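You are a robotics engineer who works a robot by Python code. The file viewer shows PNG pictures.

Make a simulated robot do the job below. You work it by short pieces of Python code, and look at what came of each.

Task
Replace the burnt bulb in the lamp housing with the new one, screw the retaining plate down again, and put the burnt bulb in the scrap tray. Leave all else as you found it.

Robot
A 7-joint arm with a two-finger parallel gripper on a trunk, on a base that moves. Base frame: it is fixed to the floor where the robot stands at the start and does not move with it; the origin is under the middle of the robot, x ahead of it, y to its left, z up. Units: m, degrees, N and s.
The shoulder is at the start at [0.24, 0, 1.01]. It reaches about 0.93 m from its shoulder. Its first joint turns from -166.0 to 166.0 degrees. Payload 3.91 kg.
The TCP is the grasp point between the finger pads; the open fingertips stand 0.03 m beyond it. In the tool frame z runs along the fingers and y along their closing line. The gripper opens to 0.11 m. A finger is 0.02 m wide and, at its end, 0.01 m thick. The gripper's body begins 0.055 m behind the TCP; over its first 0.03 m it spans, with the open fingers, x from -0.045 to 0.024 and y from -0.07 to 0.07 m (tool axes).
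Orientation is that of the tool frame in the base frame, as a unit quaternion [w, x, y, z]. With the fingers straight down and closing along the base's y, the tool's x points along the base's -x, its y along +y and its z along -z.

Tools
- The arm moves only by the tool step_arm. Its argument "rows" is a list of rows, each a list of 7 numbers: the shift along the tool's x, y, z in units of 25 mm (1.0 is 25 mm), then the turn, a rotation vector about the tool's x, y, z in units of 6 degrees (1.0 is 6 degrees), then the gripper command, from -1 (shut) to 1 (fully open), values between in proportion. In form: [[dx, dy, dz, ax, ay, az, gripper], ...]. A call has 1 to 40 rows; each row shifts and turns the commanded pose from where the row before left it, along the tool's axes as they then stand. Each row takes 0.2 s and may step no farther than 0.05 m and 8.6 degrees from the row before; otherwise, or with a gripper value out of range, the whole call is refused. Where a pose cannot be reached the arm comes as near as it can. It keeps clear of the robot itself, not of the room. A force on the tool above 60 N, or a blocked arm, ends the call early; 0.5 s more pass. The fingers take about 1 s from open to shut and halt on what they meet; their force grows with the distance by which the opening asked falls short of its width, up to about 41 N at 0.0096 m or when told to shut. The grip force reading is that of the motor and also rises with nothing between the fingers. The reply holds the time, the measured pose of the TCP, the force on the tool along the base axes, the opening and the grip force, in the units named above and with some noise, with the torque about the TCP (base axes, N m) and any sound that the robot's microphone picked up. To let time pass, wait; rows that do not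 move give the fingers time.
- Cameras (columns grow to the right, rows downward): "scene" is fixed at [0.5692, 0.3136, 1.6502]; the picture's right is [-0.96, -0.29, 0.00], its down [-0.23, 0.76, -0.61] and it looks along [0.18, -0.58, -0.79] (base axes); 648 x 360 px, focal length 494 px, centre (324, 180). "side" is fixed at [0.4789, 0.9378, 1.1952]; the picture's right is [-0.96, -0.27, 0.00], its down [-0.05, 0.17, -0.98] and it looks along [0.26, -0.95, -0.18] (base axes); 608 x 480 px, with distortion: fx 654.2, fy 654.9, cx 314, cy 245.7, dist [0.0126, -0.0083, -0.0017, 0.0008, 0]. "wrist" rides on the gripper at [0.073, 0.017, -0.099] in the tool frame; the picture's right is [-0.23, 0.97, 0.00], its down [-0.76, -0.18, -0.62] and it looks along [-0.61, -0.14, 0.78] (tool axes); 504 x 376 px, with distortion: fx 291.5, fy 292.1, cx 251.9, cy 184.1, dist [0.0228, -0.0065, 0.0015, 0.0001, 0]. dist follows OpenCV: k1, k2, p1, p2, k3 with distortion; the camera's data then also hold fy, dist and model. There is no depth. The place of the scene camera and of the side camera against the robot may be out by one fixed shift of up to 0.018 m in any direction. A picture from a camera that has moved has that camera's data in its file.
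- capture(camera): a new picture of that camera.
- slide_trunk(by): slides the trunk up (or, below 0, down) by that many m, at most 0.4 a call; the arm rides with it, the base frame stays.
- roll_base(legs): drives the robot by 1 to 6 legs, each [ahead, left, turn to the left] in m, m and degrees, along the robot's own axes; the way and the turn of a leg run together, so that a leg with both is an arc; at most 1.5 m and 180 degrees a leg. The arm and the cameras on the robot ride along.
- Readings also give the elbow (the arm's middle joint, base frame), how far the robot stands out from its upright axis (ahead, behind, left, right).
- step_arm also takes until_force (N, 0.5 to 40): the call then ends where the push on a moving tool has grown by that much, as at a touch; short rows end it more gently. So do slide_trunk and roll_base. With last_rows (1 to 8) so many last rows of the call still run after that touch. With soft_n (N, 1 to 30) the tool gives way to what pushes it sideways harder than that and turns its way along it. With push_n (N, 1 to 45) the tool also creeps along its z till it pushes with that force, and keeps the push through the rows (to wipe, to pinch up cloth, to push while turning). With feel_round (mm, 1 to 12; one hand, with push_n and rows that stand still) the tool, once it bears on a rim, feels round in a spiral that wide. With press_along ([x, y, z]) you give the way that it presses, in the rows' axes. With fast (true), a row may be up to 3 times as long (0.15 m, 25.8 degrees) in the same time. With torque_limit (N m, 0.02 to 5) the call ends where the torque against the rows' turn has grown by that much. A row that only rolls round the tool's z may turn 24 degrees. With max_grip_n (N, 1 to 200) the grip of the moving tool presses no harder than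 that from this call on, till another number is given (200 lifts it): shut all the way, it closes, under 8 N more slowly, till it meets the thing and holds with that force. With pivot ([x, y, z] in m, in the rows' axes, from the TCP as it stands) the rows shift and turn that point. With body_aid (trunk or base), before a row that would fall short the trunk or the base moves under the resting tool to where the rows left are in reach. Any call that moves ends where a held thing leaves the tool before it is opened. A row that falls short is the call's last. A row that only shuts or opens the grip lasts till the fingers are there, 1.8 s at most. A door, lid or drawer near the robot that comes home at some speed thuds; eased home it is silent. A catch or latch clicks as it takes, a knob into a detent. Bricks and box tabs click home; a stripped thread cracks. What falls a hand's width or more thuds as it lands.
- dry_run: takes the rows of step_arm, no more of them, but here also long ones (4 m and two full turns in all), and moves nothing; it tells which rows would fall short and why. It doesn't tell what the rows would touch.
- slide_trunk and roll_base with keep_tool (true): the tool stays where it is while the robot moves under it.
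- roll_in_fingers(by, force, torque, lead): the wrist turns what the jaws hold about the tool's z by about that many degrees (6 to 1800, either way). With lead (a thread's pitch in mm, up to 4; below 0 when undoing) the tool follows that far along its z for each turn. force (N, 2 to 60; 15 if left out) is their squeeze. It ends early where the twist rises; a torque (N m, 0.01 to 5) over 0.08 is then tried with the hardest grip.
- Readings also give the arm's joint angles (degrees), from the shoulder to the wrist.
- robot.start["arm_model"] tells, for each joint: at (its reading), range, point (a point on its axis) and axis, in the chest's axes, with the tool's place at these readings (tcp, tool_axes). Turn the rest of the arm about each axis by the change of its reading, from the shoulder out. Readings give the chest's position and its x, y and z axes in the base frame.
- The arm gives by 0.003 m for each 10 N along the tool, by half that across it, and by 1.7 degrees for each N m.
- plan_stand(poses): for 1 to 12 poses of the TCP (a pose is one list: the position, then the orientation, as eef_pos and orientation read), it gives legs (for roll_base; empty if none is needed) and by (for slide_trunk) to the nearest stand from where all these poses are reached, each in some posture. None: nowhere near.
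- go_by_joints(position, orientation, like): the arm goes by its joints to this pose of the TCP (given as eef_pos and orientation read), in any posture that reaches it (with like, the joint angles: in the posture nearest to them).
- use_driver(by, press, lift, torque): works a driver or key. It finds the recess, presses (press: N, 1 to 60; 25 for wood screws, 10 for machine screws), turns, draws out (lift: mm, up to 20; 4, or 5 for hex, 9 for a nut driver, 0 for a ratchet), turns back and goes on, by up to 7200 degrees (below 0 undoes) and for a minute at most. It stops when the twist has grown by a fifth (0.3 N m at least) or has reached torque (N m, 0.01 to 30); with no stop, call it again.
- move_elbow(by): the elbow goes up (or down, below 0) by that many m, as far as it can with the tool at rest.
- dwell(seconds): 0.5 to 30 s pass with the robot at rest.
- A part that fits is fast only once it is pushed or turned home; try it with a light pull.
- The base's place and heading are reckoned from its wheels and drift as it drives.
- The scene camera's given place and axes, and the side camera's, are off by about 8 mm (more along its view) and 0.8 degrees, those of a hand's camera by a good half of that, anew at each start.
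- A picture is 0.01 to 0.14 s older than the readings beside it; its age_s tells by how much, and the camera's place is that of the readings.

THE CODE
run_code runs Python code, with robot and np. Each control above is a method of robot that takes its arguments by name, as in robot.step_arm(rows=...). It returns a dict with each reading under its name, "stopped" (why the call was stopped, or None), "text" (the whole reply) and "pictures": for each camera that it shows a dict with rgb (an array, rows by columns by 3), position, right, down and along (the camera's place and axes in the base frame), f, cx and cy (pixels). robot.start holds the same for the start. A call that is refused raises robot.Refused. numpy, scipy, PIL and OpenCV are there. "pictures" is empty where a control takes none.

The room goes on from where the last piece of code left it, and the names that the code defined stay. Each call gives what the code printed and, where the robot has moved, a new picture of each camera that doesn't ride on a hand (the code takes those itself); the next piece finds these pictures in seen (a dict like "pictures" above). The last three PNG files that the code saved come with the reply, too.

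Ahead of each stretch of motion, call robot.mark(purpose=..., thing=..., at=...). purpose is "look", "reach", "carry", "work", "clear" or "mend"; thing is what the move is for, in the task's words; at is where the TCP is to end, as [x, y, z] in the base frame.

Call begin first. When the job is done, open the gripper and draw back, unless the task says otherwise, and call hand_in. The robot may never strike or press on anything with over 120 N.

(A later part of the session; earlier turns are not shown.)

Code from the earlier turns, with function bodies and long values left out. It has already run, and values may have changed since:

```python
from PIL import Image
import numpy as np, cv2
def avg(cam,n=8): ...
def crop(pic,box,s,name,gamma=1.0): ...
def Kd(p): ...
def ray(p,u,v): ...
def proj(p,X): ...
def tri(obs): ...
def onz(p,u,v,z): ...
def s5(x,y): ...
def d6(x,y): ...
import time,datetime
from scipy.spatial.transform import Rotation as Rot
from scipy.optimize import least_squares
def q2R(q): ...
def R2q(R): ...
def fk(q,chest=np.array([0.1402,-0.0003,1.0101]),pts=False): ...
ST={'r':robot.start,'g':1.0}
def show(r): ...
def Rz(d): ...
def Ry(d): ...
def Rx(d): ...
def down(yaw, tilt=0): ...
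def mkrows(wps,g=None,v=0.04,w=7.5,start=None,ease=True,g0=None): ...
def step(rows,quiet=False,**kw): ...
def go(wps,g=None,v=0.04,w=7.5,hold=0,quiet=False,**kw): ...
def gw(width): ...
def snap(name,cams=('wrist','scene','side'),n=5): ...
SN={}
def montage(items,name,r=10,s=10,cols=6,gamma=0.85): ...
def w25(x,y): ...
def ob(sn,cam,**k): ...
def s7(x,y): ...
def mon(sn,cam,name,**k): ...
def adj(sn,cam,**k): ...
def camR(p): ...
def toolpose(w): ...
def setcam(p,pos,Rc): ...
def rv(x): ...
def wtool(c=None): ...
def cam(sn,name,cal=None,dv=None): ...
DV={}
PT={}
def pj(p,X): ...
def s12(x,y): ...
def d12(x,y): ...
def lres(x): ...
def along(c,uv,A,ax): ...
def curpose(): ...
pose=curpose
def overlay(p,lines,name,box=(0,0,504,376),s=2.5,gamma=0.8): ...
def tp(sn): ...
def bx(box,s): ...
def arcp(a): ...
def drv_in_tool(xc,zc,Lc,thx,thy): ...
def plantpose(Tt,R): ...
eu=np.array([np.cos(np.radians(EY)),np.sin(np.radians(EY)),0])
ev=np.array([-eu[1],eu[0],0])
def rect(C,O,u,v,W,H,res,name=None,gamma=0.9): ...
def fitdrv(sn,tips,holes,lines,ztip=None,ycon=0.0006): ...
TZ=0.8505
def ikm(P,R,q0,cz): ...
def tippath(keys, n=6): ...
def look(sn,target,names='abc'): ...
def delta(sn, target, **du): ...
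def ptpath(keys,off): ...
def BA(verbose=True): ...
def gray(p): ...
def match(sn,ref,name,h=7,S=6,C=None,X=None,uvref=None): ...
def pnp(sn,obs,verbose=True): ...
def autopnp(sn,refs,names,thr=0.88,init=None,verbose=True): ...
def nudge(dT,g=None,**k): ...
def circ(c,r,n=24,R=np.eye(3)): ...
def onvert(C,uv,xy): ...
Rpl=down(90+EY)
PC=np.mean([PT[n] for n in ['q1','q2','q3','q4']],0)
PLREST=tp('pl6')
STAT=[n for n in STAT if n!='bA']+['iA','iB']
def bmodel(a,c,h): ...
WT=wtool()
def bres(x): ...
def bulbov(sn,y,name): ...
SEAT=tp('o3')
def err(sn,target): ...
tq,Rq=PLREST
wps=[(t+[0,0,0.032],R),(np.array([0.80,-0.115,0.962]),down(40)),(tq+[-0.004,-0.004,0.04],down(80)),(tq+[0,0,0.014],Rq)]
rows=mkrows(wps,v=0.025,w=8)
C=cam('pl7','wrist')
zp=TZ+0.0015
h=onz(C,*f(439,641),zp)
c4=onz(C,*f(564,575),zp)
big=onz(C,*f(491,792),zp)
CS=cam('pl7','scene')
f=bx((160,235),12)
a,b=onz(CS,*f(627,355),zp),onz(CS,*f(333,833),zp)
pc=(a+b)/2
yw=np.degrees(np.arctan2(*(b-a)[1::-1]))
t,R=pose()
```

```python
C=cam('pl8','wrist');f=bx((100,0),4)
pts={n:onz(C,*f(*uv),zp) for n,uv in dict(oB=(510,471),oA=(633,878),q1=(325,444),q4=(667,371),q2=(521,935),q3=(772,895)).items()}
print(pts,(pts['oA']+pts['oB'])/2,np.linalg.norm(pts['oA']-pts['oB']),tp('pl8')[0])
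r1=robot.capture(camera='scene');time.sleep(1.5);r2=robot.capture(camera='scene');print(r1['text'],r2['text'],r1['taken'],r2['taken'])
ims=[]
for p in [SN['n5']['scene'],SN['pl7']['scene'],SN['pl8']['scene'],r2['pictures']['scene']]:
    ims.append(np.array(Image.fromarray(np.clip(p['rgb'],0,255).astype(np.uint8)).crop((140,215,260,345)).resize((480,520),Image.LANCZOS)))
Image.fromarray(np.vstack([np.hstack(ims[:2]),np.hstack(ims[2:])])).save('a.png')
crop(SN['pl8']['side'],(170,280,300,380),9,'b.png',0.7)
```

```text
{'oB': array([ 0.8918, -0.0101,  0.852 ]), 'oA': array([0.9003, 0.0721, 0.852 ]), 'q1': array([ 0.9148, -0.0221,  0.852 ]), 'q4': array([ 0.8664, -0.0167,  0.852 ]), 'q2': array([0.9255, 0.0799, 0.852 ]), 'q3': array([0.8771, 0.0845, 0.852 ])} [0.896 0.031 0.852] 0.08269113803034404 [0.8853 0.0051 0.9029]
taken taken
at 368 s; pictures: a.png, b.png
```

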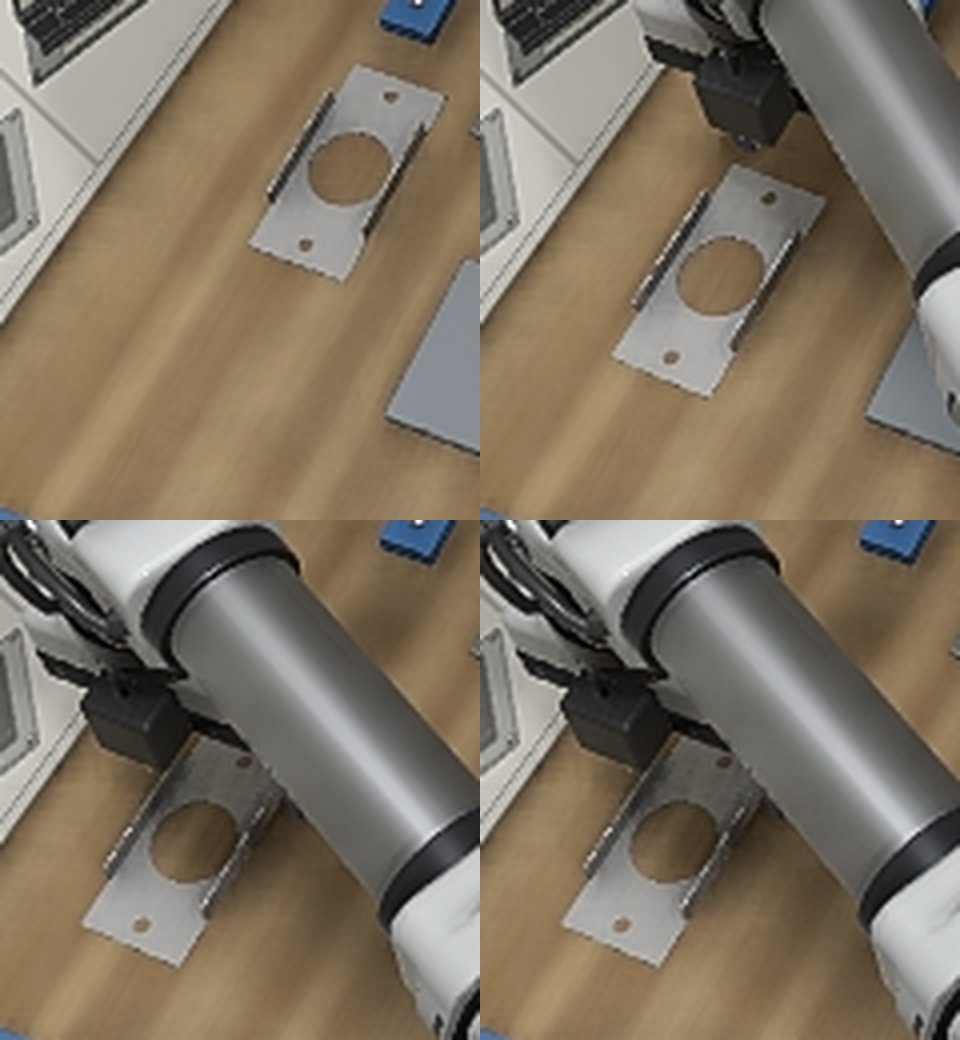

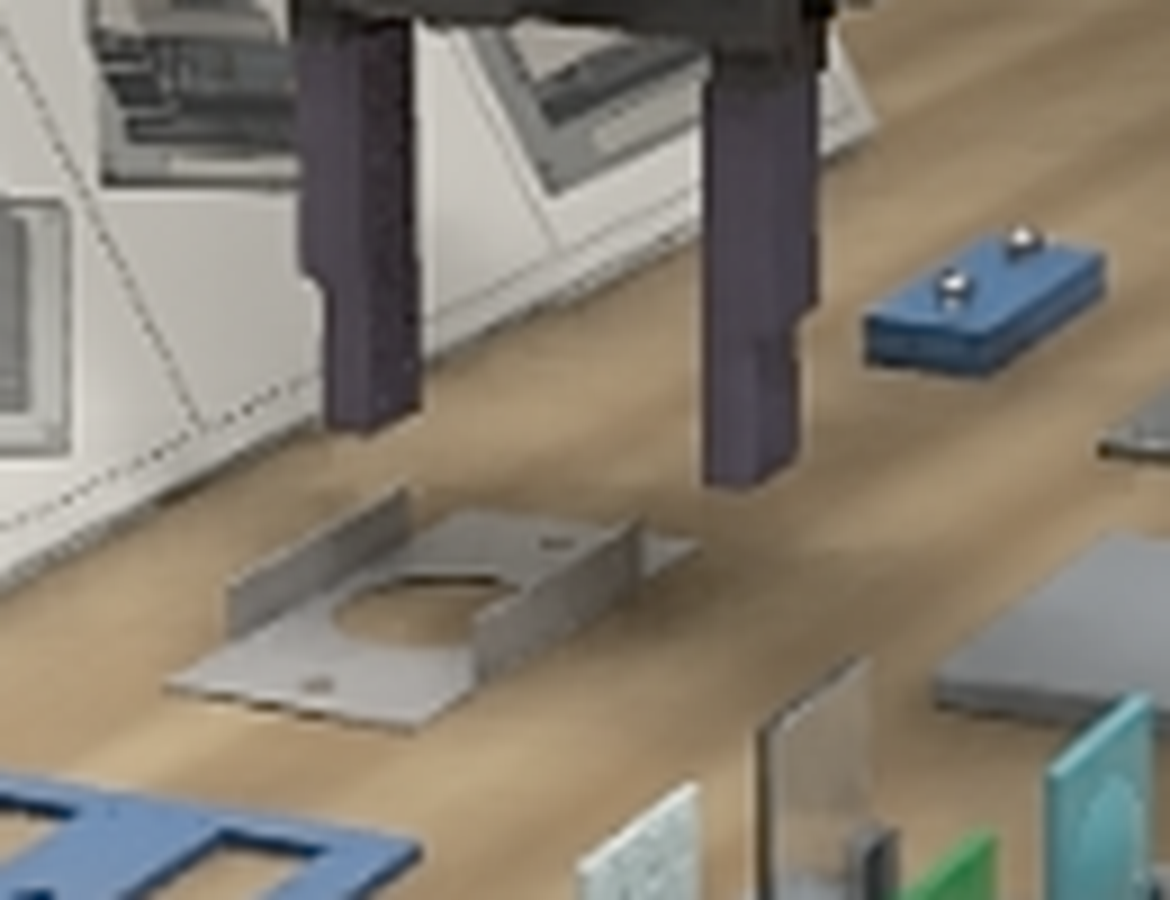

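```python
QN=['q1','q2','q3','q4']
PM={n:np.array([(PT[n]-PC)@(-ev),(PT[n]-PC)@(-eu),0]) for n in QN}   # plate frame = tool frame when gripped as before
PM['oB']=np.array([0.0418,0,0.]);PM['oA']=np.array([-0.0418,0,0.])
def fitplate(obs,tilt=0.004):
    def res(y): return np.r_[np.ravel([pj(WT,y[:3]+rv(y[3:])@PM[n])-uv for n,uv in obs.items()])/0.4,y[3:5]/tilt]
    s=least_squares(res,[0,0,0.04,0,0,0],x_scale=.001);print('plate in tool',s.x[:3],np.degrees(s.x[3:]),np.round(s.fun,1));return s.x
y=fitplate({n:f(*uv) for n,uv in dict(oB=(510,471),oA=(633,878),q1=(325,444),q4=(667,371),q2=(521,935),q3=(772,895)).items()})
t,R=pose();lead=R.T@np.array([0.0058,0.0142,0])*1.3
dT=y[:3]+lead-[0,0,0.0318];print(dT)
g=gw(0.078);az=np.degrees(y[5])/6
rows=[[dT[0]*.5/.025,dT[1]*.5/.025,0,0,0,az,g],[dT[0]*.5/.025,dT[1]*.5/.025,0.002/.025,0,0,0,g],[0,0,(dT[2]-0.009)/.025,0,0,0,g],[0,0,0.007/.025,0,0,0,g],[0,0,0,0,0,0,-1]]
robot.mark(purpose="mend",thing="retaining plate (catch it)",at=(t+R@dT).tolist())
r=step(rows,max_grip_n=14)
snap('pl9',n=8)
crop(SN['pl9']['wrist'],(100,0,400,270),4,'a.png',0.9)
```

```text
plate in tool [-0.0286 -0.0083  0.0531] [-0.0686 -0.1787  0.4526] [ 0.6  0.6 -0.1 -0.2 -0.6  1.2  0.5 -1.  -0.8 -0.6  0.2 -0.1 -0.3 -0.8]
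[-0.0477 -0.014   0.0212]
{'stopped': None, 'time_s': 371.4, 'eef_pos': [0.9053, 0.0531, 0.8831], 'orientation': [0.001, -0.669, 0.743, -0.002], 'ft_force': [0.9, 0.4, -0.3], 'wrist_torque': [0.0, -0.01, -0.01], 'width': 0.0497, 'gripper_force': 11.5, 'joint angles': [-33.2, 94.4, 91.8, 57.1, 85.4, 90.6, 72.2], 'elbow': [0.5627, 0.1684, 1.0793]}
["joints allow a turn about the tool's z of: [100.0, -240.0]"]
at 371 s; pictures: scene, side, a.png
```

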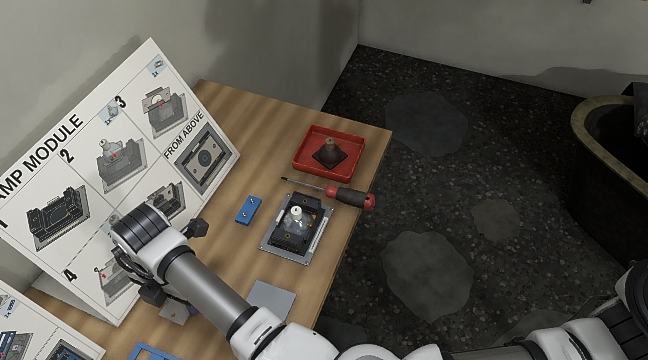

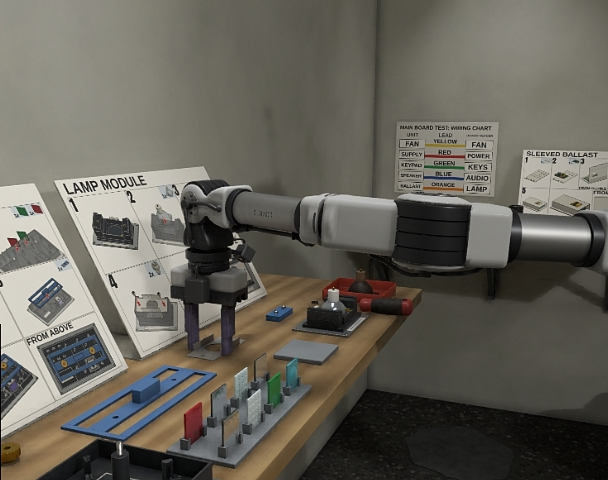

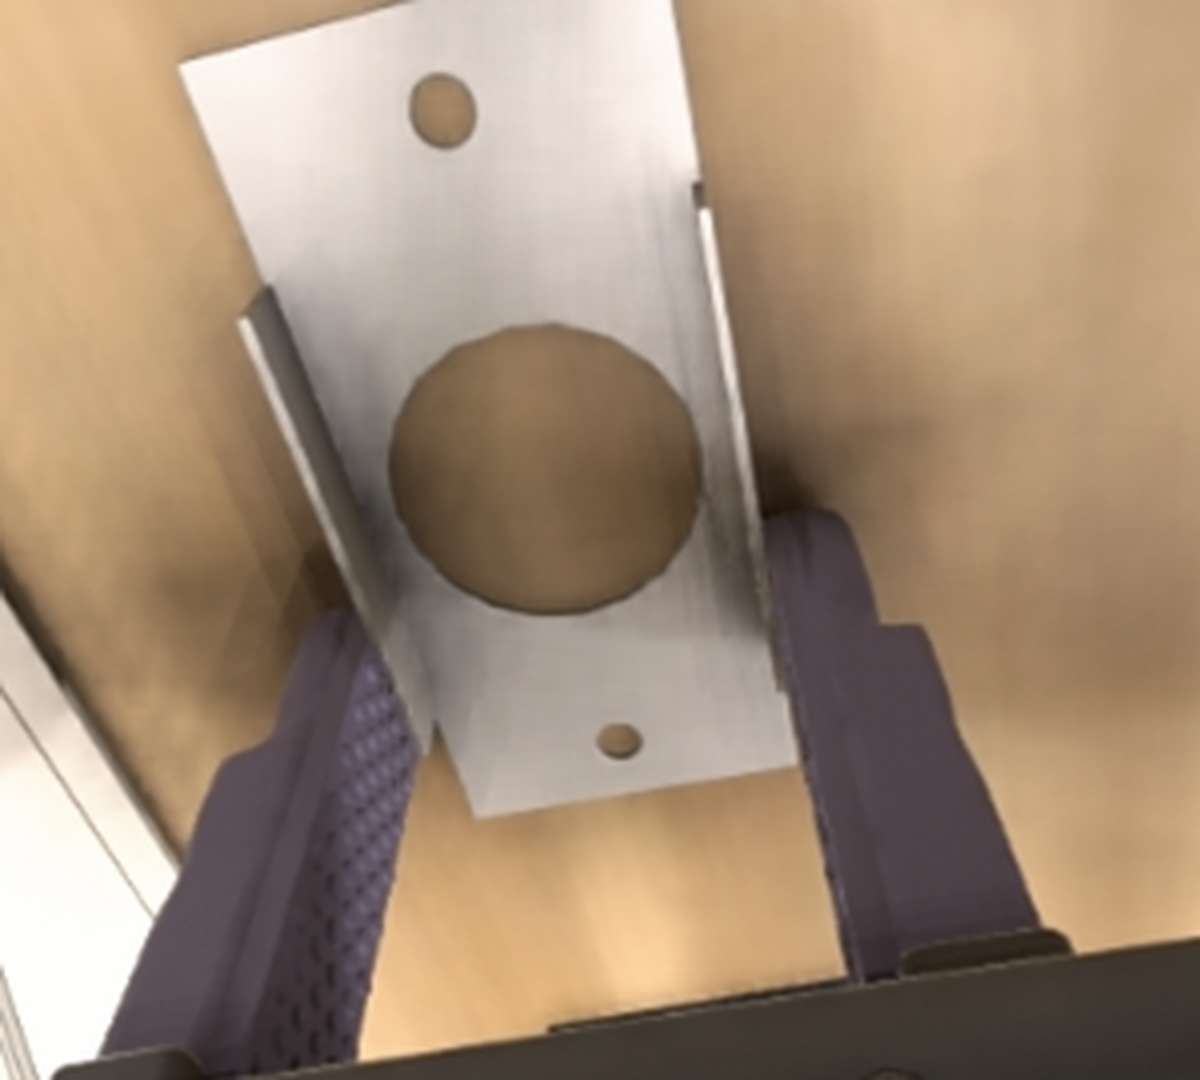

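```python
pobs={n:f(*uv) for n,uv in dict(oB=(442,110),oA=(619,741),q1=(178,66),q2=(477,817),q3=(799,764)).items()}
yP=fitplate(pobs,0.01)
Rpt=np.array([-ev,-eu,[0,0,-1]]).T   # seated plate's frame
def plate_hand(y,dz=0):
    R=Rpt@rv(y[3:]).T;return (PC+[0,0,dz]-R@y[:3],R)
PH=plate_hand(yP);print(PH[0],Rot.from_matrix(Rpl.T@PH[1]).as_rotvec(degrees=True))
t,R=pose()
wps=[(t+[0,0,0.025],R),(np.array([0.85,-0.02,0.962]),PH[1]),(PH[0]+[0.008,0.012,0.052],PH[1]),(PH[0]+[0,0,0.042],PH[1])]
robot.mark(purpose="carry",thing="retaining plate (onto the lamp housing)",at=PH[0].tolist())
r=go(wps,v=0.028,hold=2)
snap('pm1',n=8);o=autopnp('pm1',['pl1','pl4','w1'],STAT+['n4'],thr=0.85)
C=cam('pm1','wrist');t,R=tp('pm1')
overlay(C,[PT[n] for n in STAT+['old']]+[t+R@(yP[:3]+rv(yP[3:])@PM[n]) for n in PM],'a.png',(50,0,450,300),3,0.9)
crop(SN['pm1']['side'],(280,240,380,340),9,'b.png',0.7)
```

```text
plate in tool [0.0207 0.0004 0.0312] [-0.298  -0.3842  0.4307] [ 0.5  0.5  0.5 -0.9 -0.5 -0.3  0.1  0.5 -0.5  0.1 -0.5 -0.7]
[ 0.7596 -0.1352  0.9183] [ 0.298   0.3842 -0.4307]
{'stopped': None, 'time_s': 374.3, 'eef_pos': [0.7632, -0.134, 0.9617], 'orientation': [-0.003, -0.682, 0.732, -0.005], 'ft_force': [-0.2, 0.4, -0.3], 'wrist_torque': [0.03, -0.01, -0.01], 'width': 0.0497, 'gripper_force': 11.5, 'joint angles': [-33.0, 101.9, 84.7, 92.1, 77.7, 94.2, 33.9], 'elbow': [0.5528, 0.1648, 1.1279]}
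['mean force: [0.1, -0.59, -0.86]', "joints allow a turn about the tool's z of: [140.0, -210.0]"]
dv [ 0.0001 -0.0004  0.0003  0.0003  0.0002 -0.0005] sd [0.0007 0.0005 0.001 ] {'e1': [0.0, -0.3], 'e2': [0.5, 0.0], 'e3': [-0.7, 0.3], 'e4': [0.0, -0.0]}
at 374 s; pictures: scene, side, a.png, b.png
```

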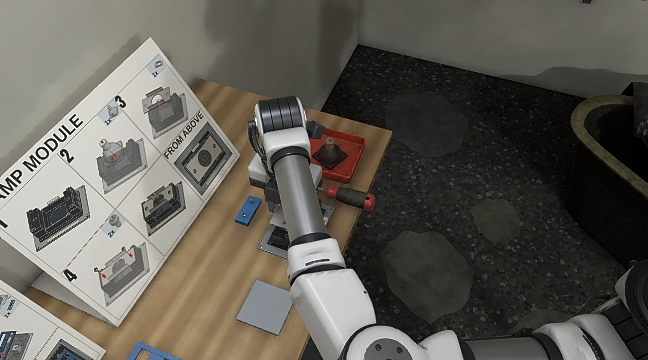

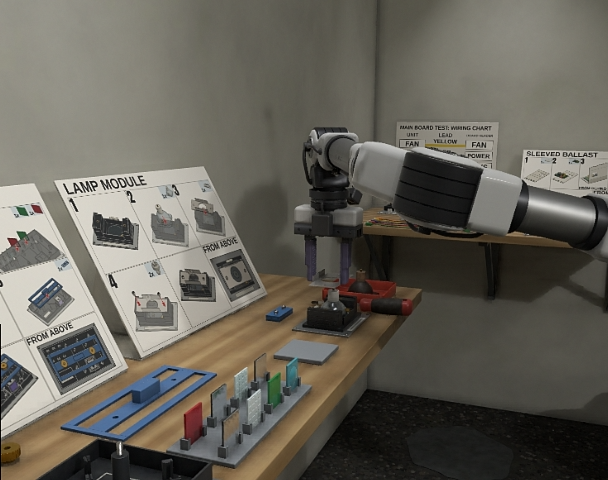

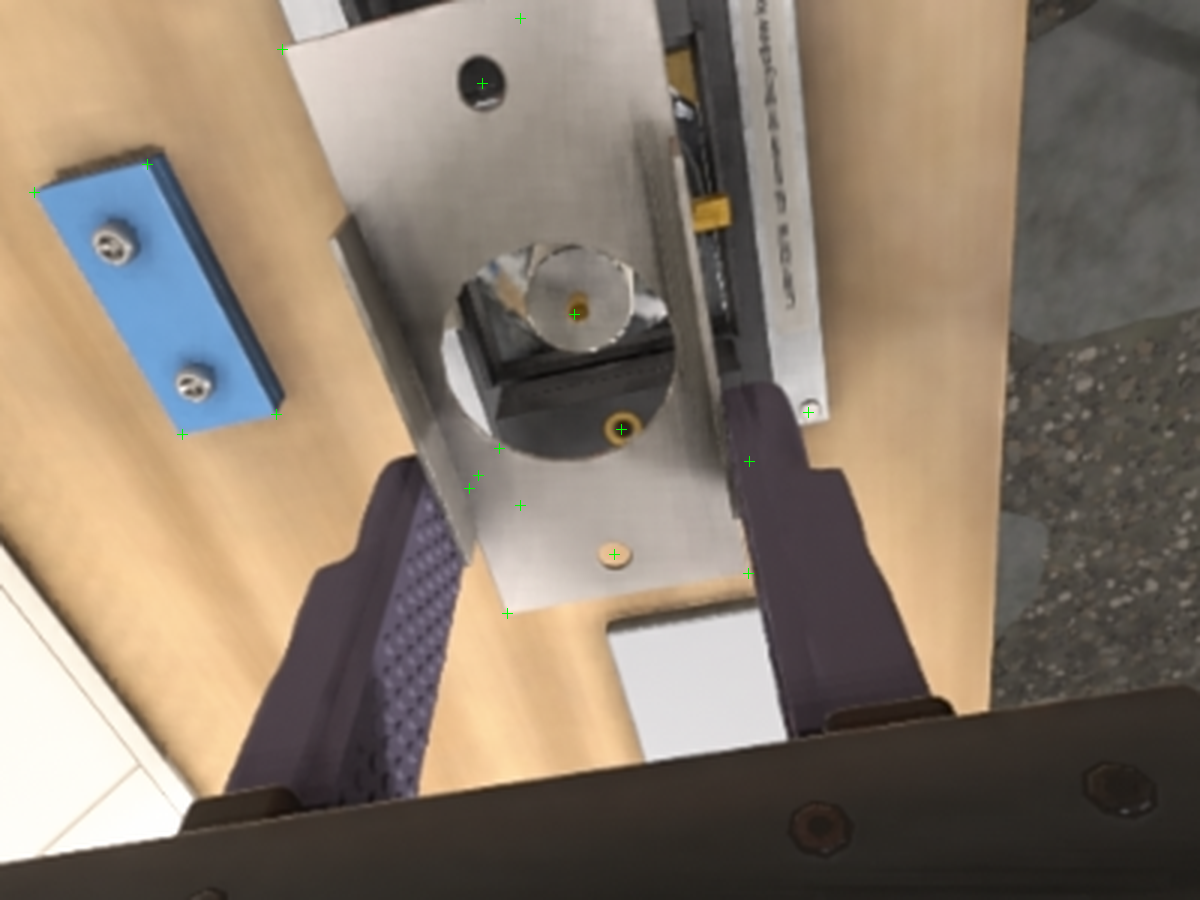

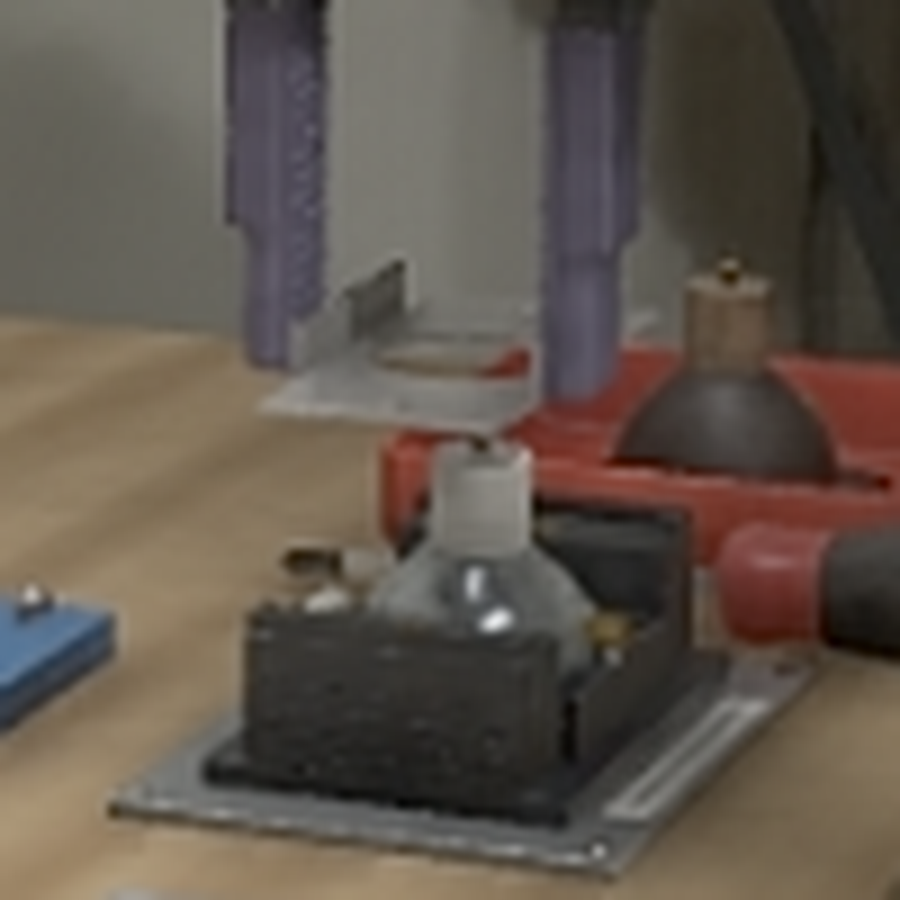

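```python
f=bx((50,0),3)
o.update(c4=np.array(f(810,411)),iA=np.array(f(623,429)));pnp('pm1',o)
ob('pm1','wrist',**o)
e,a=err('pm1',PH);print(e,a)
r=step([[e[0]/.025,e[1]/.025,0.012/.025,*(a/6).tolist(),-1],[0,0,(e[2]-0.012-0.007-0.006)/.025,0,0,0,-1],[0,0,0.006/.025,0,0,0,-1],[0,0,0,0,0,0,-1],[0,0,0,0,0,0,-1]],quiet=True)
snap('pm2',n=8);o=autopnp('pm2',['pm1','pl1'],STAT+['n4'],thr=0.85,init=DV['pm1'])
print(err('pm2',PH))
C=cam('pm2','wrist');t,R=tp('pm2')
overlay(C,[PT[n] for n in STAT+['old']]+[t+R@(yP[:3]+rv(yP[3:])@PM[n]) for n in PM],'a.png',(0,0,400,300),3,0.9)
```

```text
dv [ 0.0004 -0.0002  0.0001  0.0004  0.0004 -0.0018] sd [0.0004 0.0004 0.0005] {'e1': [-0.0, -0.3], 'e2': [0.7, 0.1], 'e3': [-0.5, 0.3], 'e4': [0.0, -0.2], 'c4': [-0.2, 0.1], 'iA': [0.0, 0.1]}
[0.0014 0.0026 0.044 ] [ 0.2205 -0.0699  0.0389]
dv [-0.0001 -0.0006  0.001  -0.0001 -0.0004 -0.0019] sd [0.0006 0.0004 0.0008] {'e1': [-0.3, -0.2], 'e2': [-0.6, -0.3], 'e3': [0.4, 0.2], 'e4': [0.4, 0.3]}
(array([-0.0005,  0.0001,  0.0057]), array([-0.2592,  0.1488, -0.1096]))
at 375 s; pictures: scene, side, a.png
```

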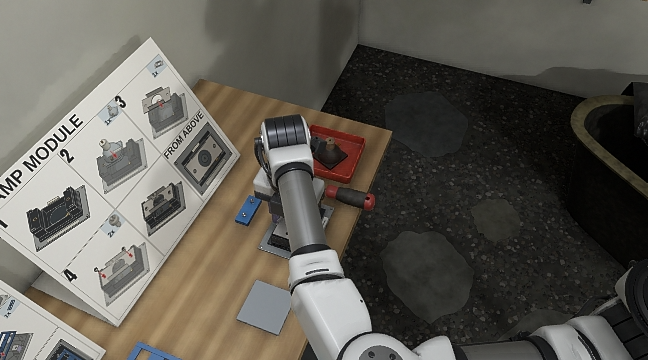

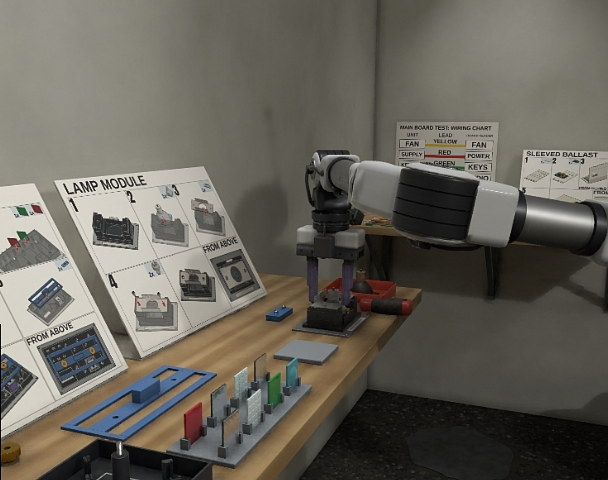

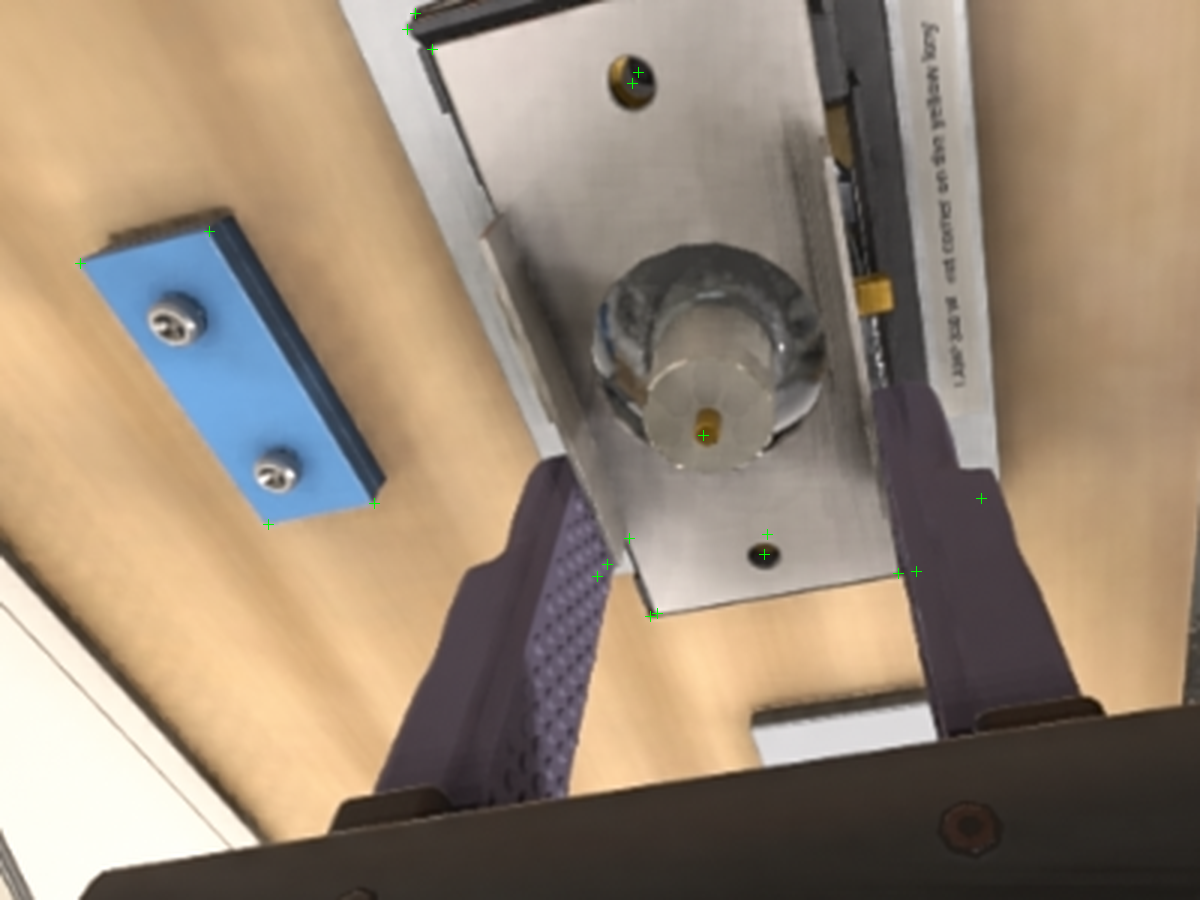

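```python
f=bx((0,0),3)
montage([(n,SN['pm2']['wrist'],*pj(C,PT[n])) for n in ['h1','h2','n1','iB','e1','e2','e3','e4']],'a.png',cols=4,r=12,gamma=0.7)
rows=[[-0.0003/.025,0.0001/.025,0.001/.025,0,0,0,-1]]+[[0,0,0.0015/.025,0,0,0,-1]]*5
r=step(rows,until_force=2.5)
snap('pm3',n=8);o=autopnp('pm3',['pm1','pl1'],STAT+['n4'],thr=0.85,init=DV['pm2'])
print(err('pm3',PH))
C=cam('pm3','wrist');t,R=tp('pm3')
overlay(C,[PT[n] for n in STAT+QN],'b.png',(100,0,340,230),5,0.8)
```

```text
{'stopped': "stopped in row 5: the force on the tool changed by as much as was asked; the commanded pose now lies on the row's line, as far along as the tool got", 'time_s': 377.0, 'eef_pos': [0.7603, -0.1355, 0.9191], 'orientation': [0.001, -0.682, 0.732, -0.005], 'ft_force': [0.1, 1.4, -0.4], 'wrist_torque': [0.05, 0.0, 0.02], 'width': 0.0497, 'gripper_force': 11.5, 'joint angles': [-33.2, 99.1, 88.0, 94.6, 81.1, 90.8, 32.5], 'elbow': [0.5575, 0.1644, 1.111]}
["joints allow a turn about the tool's z of: [140.0, -210.0]", "stopped in row 5: the force on the tool changed by as much as was asked; the commanded pose now lies on the row's line, as far along as the tool got"]
dv [ 0.0001 -0.001  -0.0002  0.0003 -0.002  -0.0015] sd [0.0004 0.0004 0.0006] {'h2': [0.3, -0.4], 'e1': [-0.2, -0.5], 'e2': [-0.5, 0.1], 'e3': [-0.3, 0.3], 'e4': [0.6, 0.5]}
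(array([-0.0008,  0.0004,  0.0001]), array([-0.242 ,  0.2554,  0.0753]))
at 377 s; pictures: scene, side, a.png, b.png
```

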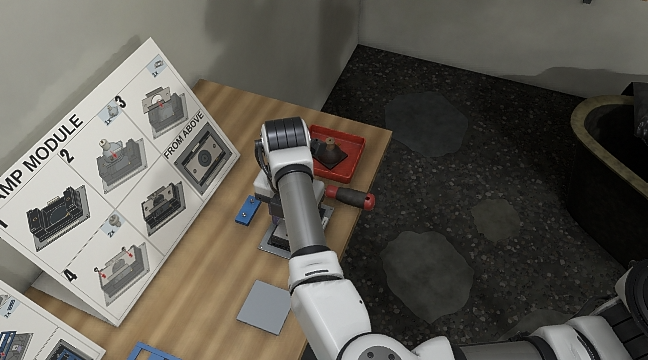

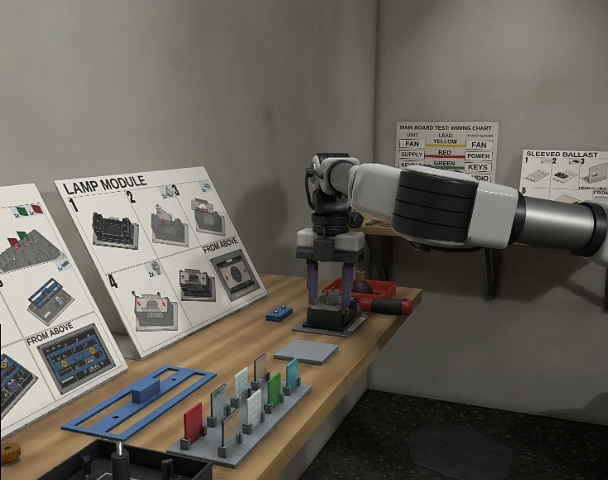

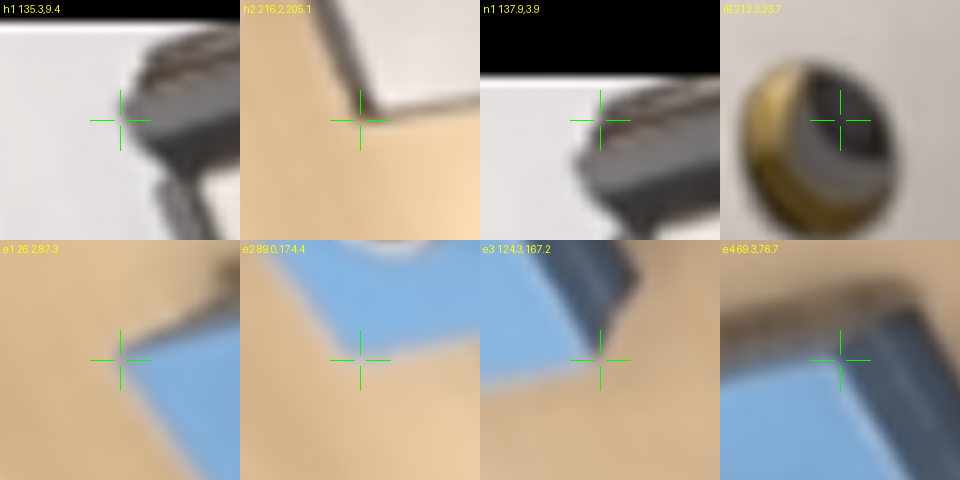

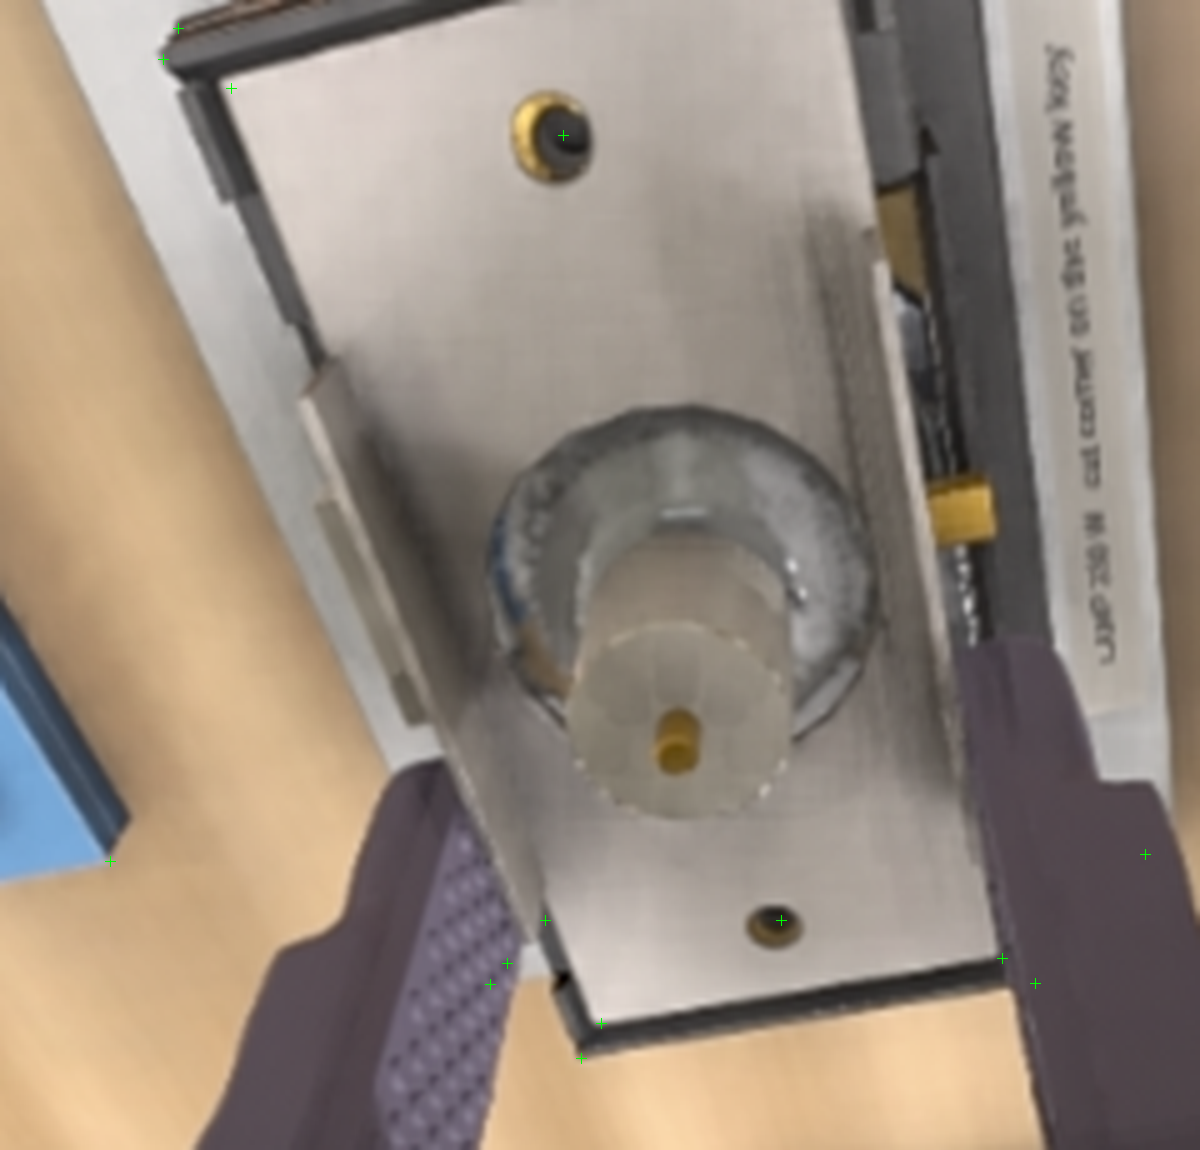

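```python
import inspect
print(pose())
print({k:np.round(v,4).tolist() for k,v in PT.items()})
print(list(SN.keys()))
print(ST['g'])
```

```text
(array([ 0.7598, -0.135 ,  0.9186]), array([[-0.069 , -0.9976,  0.0073],
       [-0.9976,  0.0689, -0.0032],
       [ 0.0027, -0.0075, -1.    ]]))
{'bA': [0.8633, -0.1471, 0.8605], 'bB': [0.8607, -0.1807, 0.8605], 'c1': [0.7059, -0.2169, 0.8544], 'c2': [0.7994, -0.2241, 0.8544], 'c3': [0.8094, -0.0948, 0.8544], 'c4': [0.7162, -0.0873, 0.8545], 'hole': [0.8799, -0.2389, 0.881], 'k1': [0.7009, -0.221, 0.8531], 'k2': [0.8035, -0.229, 0.853], 'new': [0.7506, 0.0135, 0.9139], 'old': [0.7578, -0.1557, 0.9162], 'pB': [0.9697, -0.2603, 0.91], 'pBL': [0.9826, 0.12, 0.8546], 'pBR': [0.9336, -0.2953, 0.8547], 'pTR': [1.0816, -0.313, 1.1124], 'ps': [0.947, -0.2781, 0.8742], 'sA': [0.7612, -0.1144, 0.8909], 'sB': [0.7546, -0.1978, 0.8909], 'tc': [0.6342, -0.4648, 0.8499], 'tip': [0.8624, -0.4286, 0.8543], 'fi3': [0.7359, -0.124, 0.8985], 'fi4': [0.7315, -0.1836, 0.8986], 'fo1': [0.7798, -0.1875, 0.8985], 'h2': [0.7903, -0.1033, 0.8893], 'h3': [0.7341, -0.099, 0.8894], 'hA': [0.7612, -0.1143, 0.8945], 'hB': [0.7543, -0.1978, 0.8953], 'q1': [0.7784, -0.2093, 0.8872], 'q2': [0.7866, -0.1063, 0.8872], 'q3': [0.7372, -0.1023, 0.8872], 'q4': [0.7289, -0.2054, 0.8871], 'wb1': [0.7935, -0.1716, 0.8722], 'wb2': [0.7959, -0.1444, 0.874], 'e1': [0.8733, -0.1968, 0.8605], 'e2': [0.8781, -0.1335, 0.8605], 'e3': [0.8509, -0.1316, 0.8605], 'e4': [0.8457, -0.1945, 0.8605], 'k3': [0.8142, -0.0908, 0.853], 'fo2': [0.7845, -0.1285, 0.8985], 'h1': [0.7818, -0.2127, 0.8892], 'h4': [0.7254, -0.2086, 0.8892], 'n1': [0.7909, -0.2139, 0.8587], 'n2': [0.7991, -0.1036, 0.8587], 'oB': [0.7546, -0.1975, 0.8867], 'iA': [0.7611, -0.1138, 0.8853], 'iB': [0.7545, -0.1982,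 0.8852], 'n4': [0.7164, -0.208, 0.8602], 'n3': [0.725, -0.0976, 0.8587]}
['start', 'w1', 'w2', 'S0', 'w3', 'g1', 'g2', 'g3', 'v1', 'v2', 'v3', 'l1', 'l1b', 'l2', 'l3', 's1', 's2', 's3', 's4', 's5', 's6', 'p0', 'p1', 'p2', 'f1', 'f2', 'f3', 'f4', 'b1', 'b2', 'b3', 'f5', 'f6', 'f7', 'b4', 'b5', 'b6', 'pl1', 'pl2', 'pl3', 'pl4', 'pl5', 'pl6', 'o1', 'o2', 'o3', 'o4', 't1', 'n1', 'n2', 'n3', 'n4', 'n5', 'n6', 'pl7', 'pl8', 'pl9', 'pm1', 'pm2', 'pm3']
-1
at 377 s; pictures: none, as the robot has not moved
```

```python
sn=snap('pm4')
print(type(SN['pm4']), SN['pm4'].keys() if hasattr(SN['pm4'],'keys') else '')
p=SN['pm4']['wrist']
print(p.keys())
crop(p,(0,0,504,376),2.5,'a.png',0.8)
c=SN['pm4']['scene']; print(pj(cam('pm4','scene'),PT['old']) if True else '')
```

```text
<class 'dict'> dict_keys(['wrist', 'scene', 'side', 'p', 'R', 'width'])
dict_keys(['position', 'right', 'down', 'along', 'f', 'cx', 'cy', 'fy', 'dist', 'model', 'age_s', 'rgb'])
[295.4581 208.593 ]
at 377 s; pictures: a.png
```

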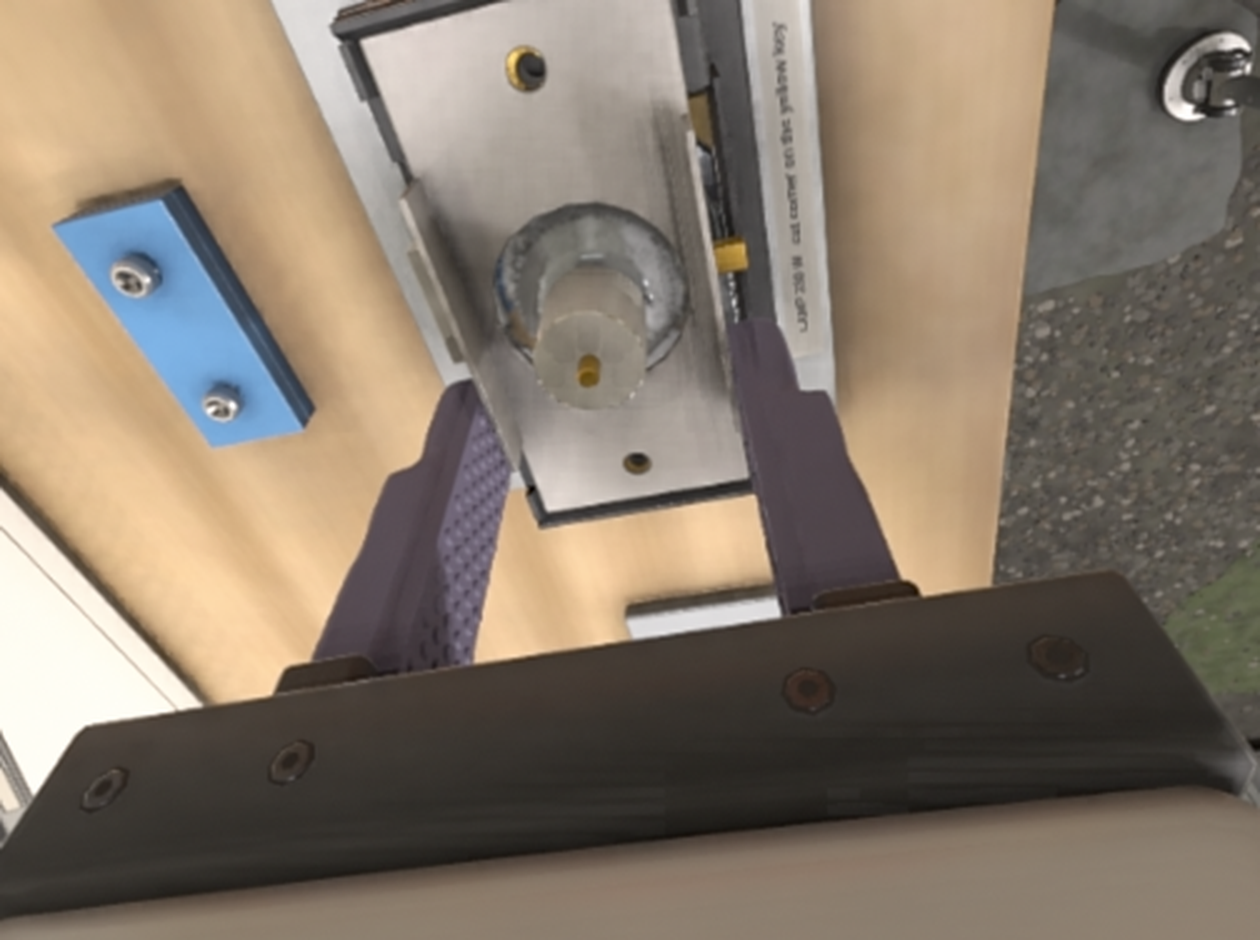

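```python
from PIL import Image
def z(sn,P,h=16,s=12):
    c=cam(sn,'wrist'); u=pj(c,P); im=Image.fromarray(SN[sn]['wrist']['rgb'].astype('uint8'))
    return im.transform((2*h*s,2*h*s),Image.EXTENT,(u[0]-h+.5,u[1]-h+.5,u[0]+h+.5,u[1]+h+.5),Image.BICUBIC)
print(SN['pm4']['wrist']['rgb'].dtype)
r=autopnp('pm4',['pl1'],STAT)
ims=[]
W=Image.new('RGB',(384*4,384*2))
for i,s_ in enumerate(['pl1','pl2','pl3','pm4']):
    for j,k in enumerate(['iB','iA']):
        try: W.paste(z(s_,PT[k]),(384*i,384*j))
        except Exception as e: print(s_,e)
    print(s_,tp(s_)[0])
W.save('a.png')
```

```text
float64
dv [-0.0001 -0.0011 -0.     -0.0006 -0.0017 -0.0009] sd [0.0004 0.0004 0.0006] {'h2': [0.1, -0.4], 'e1': [-0.6, -0.2], 'e2': [-0.5, -0.2], 'e3': [0.3, 0.3], 'e4': [0.7, 0.5]}
pl1 [ 0.7582 -0.1572  0.9361]
pl2 [ 0.7569 -0.1562  0.918 ]
pl3 [ 0.758  -0.1558  0.9182]
pm4 [ 0.7598 -0.1361  0.9186]
at 377 s; pictures: a.png
```

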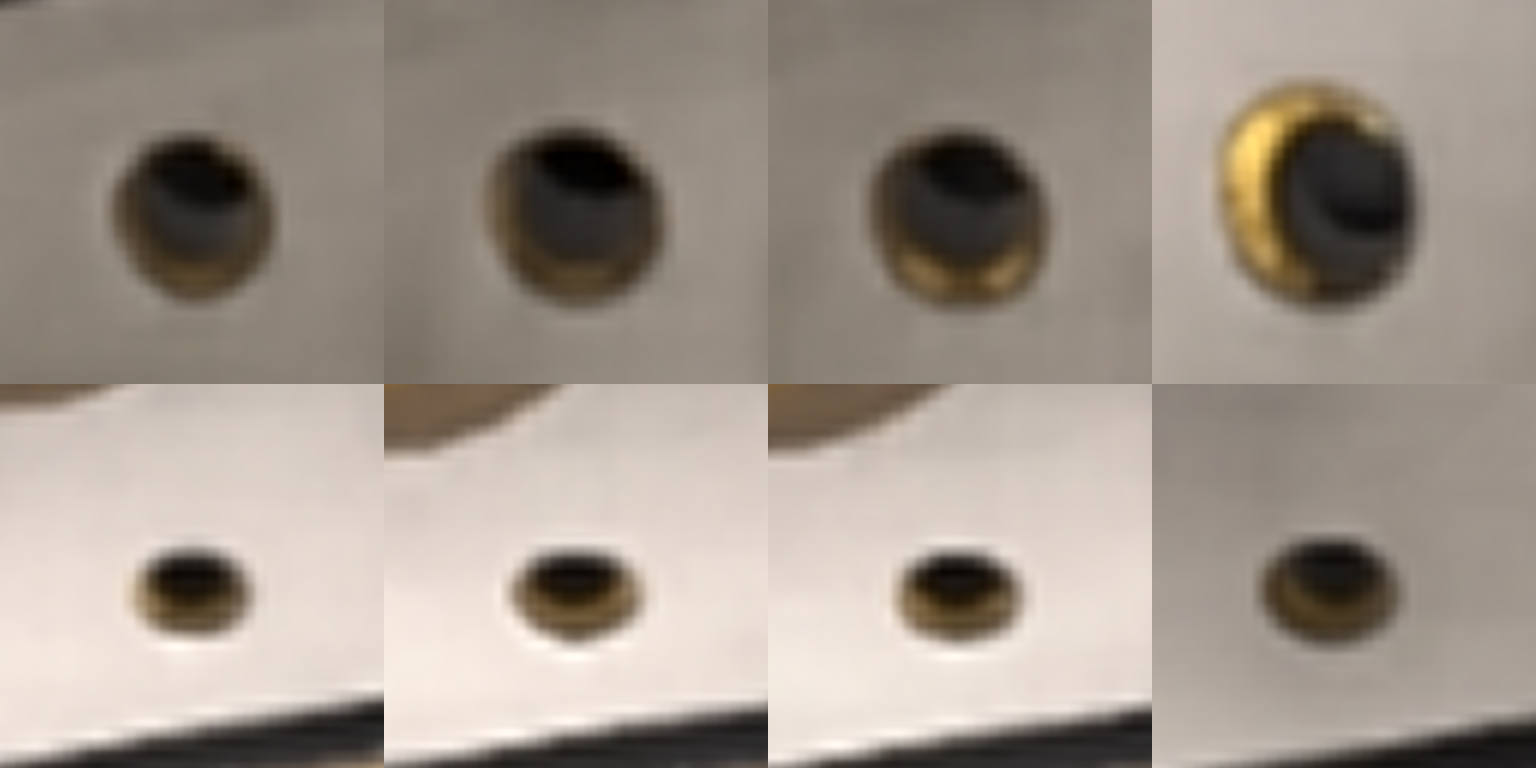

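```python
robot.mark(purpose="carry",thing="retaining plate",at=[0.7592,-0.1356,0.9186])
step([[-0.0004/0.025,0.0006/0.025,0,0,0,0.37/6,-1],[0,0,0,0,0,0,-1]])
snap('pm5')
r=autopnp('pm5',['pl1','pm4'],STAT)
W=Image.new('RGB',(384*3,384*2))
for i,s_ in enumerate(['pl3','pm4','pm5']):
    for j,k in enumerate(['iB','iA']):
        W.paste(z(s_,PT[k]),(384*i,384*j))
    print(s_,tp(s_)[0])
W.save('a.png')
```

```text
{'stopped': None, 'time_s': 377.5, 'eef_pos': [0.7599, -0.1354, 0.919], 'orientation': [0.001, -0.679, 0.734, -0.004], 'ft_force': [1.2, 0.3, -0.4], 'wrist_torque': [0.03, -0.02, 0.11], 'width': 0.0497, 'gripper_force': 11.6, 'joint angles': [-33.3, 99.1, 88.0, 94.7, 81.1, 90.8, 32.7], 'elbow': [0.5562, 0.1657, 1.1095]}
["joints allow a turn about the tool's z of: [140.0, -210.0]"]
dv [ 0.0009 -0.0018  0.0013 -0.0007 -0.0026 -0.0007] sd [0.0004 0.0004 0.0006] {'h2': [0.1, -0.4], 'e1': [-0.5, -0.3], 'e2': [-0.8, -0.0], 'e3': [0.4, 0.2], 'e4': [0.5, 0.5]}
pl3 [ 0.758  -0.1558  0.9182]
pm4 [ 0.7598 -0.1361  0.9186]
pm5 [ 0.7593 -0.1358  0.9187]
at 378 s; pictures: scene, side, a.png
```

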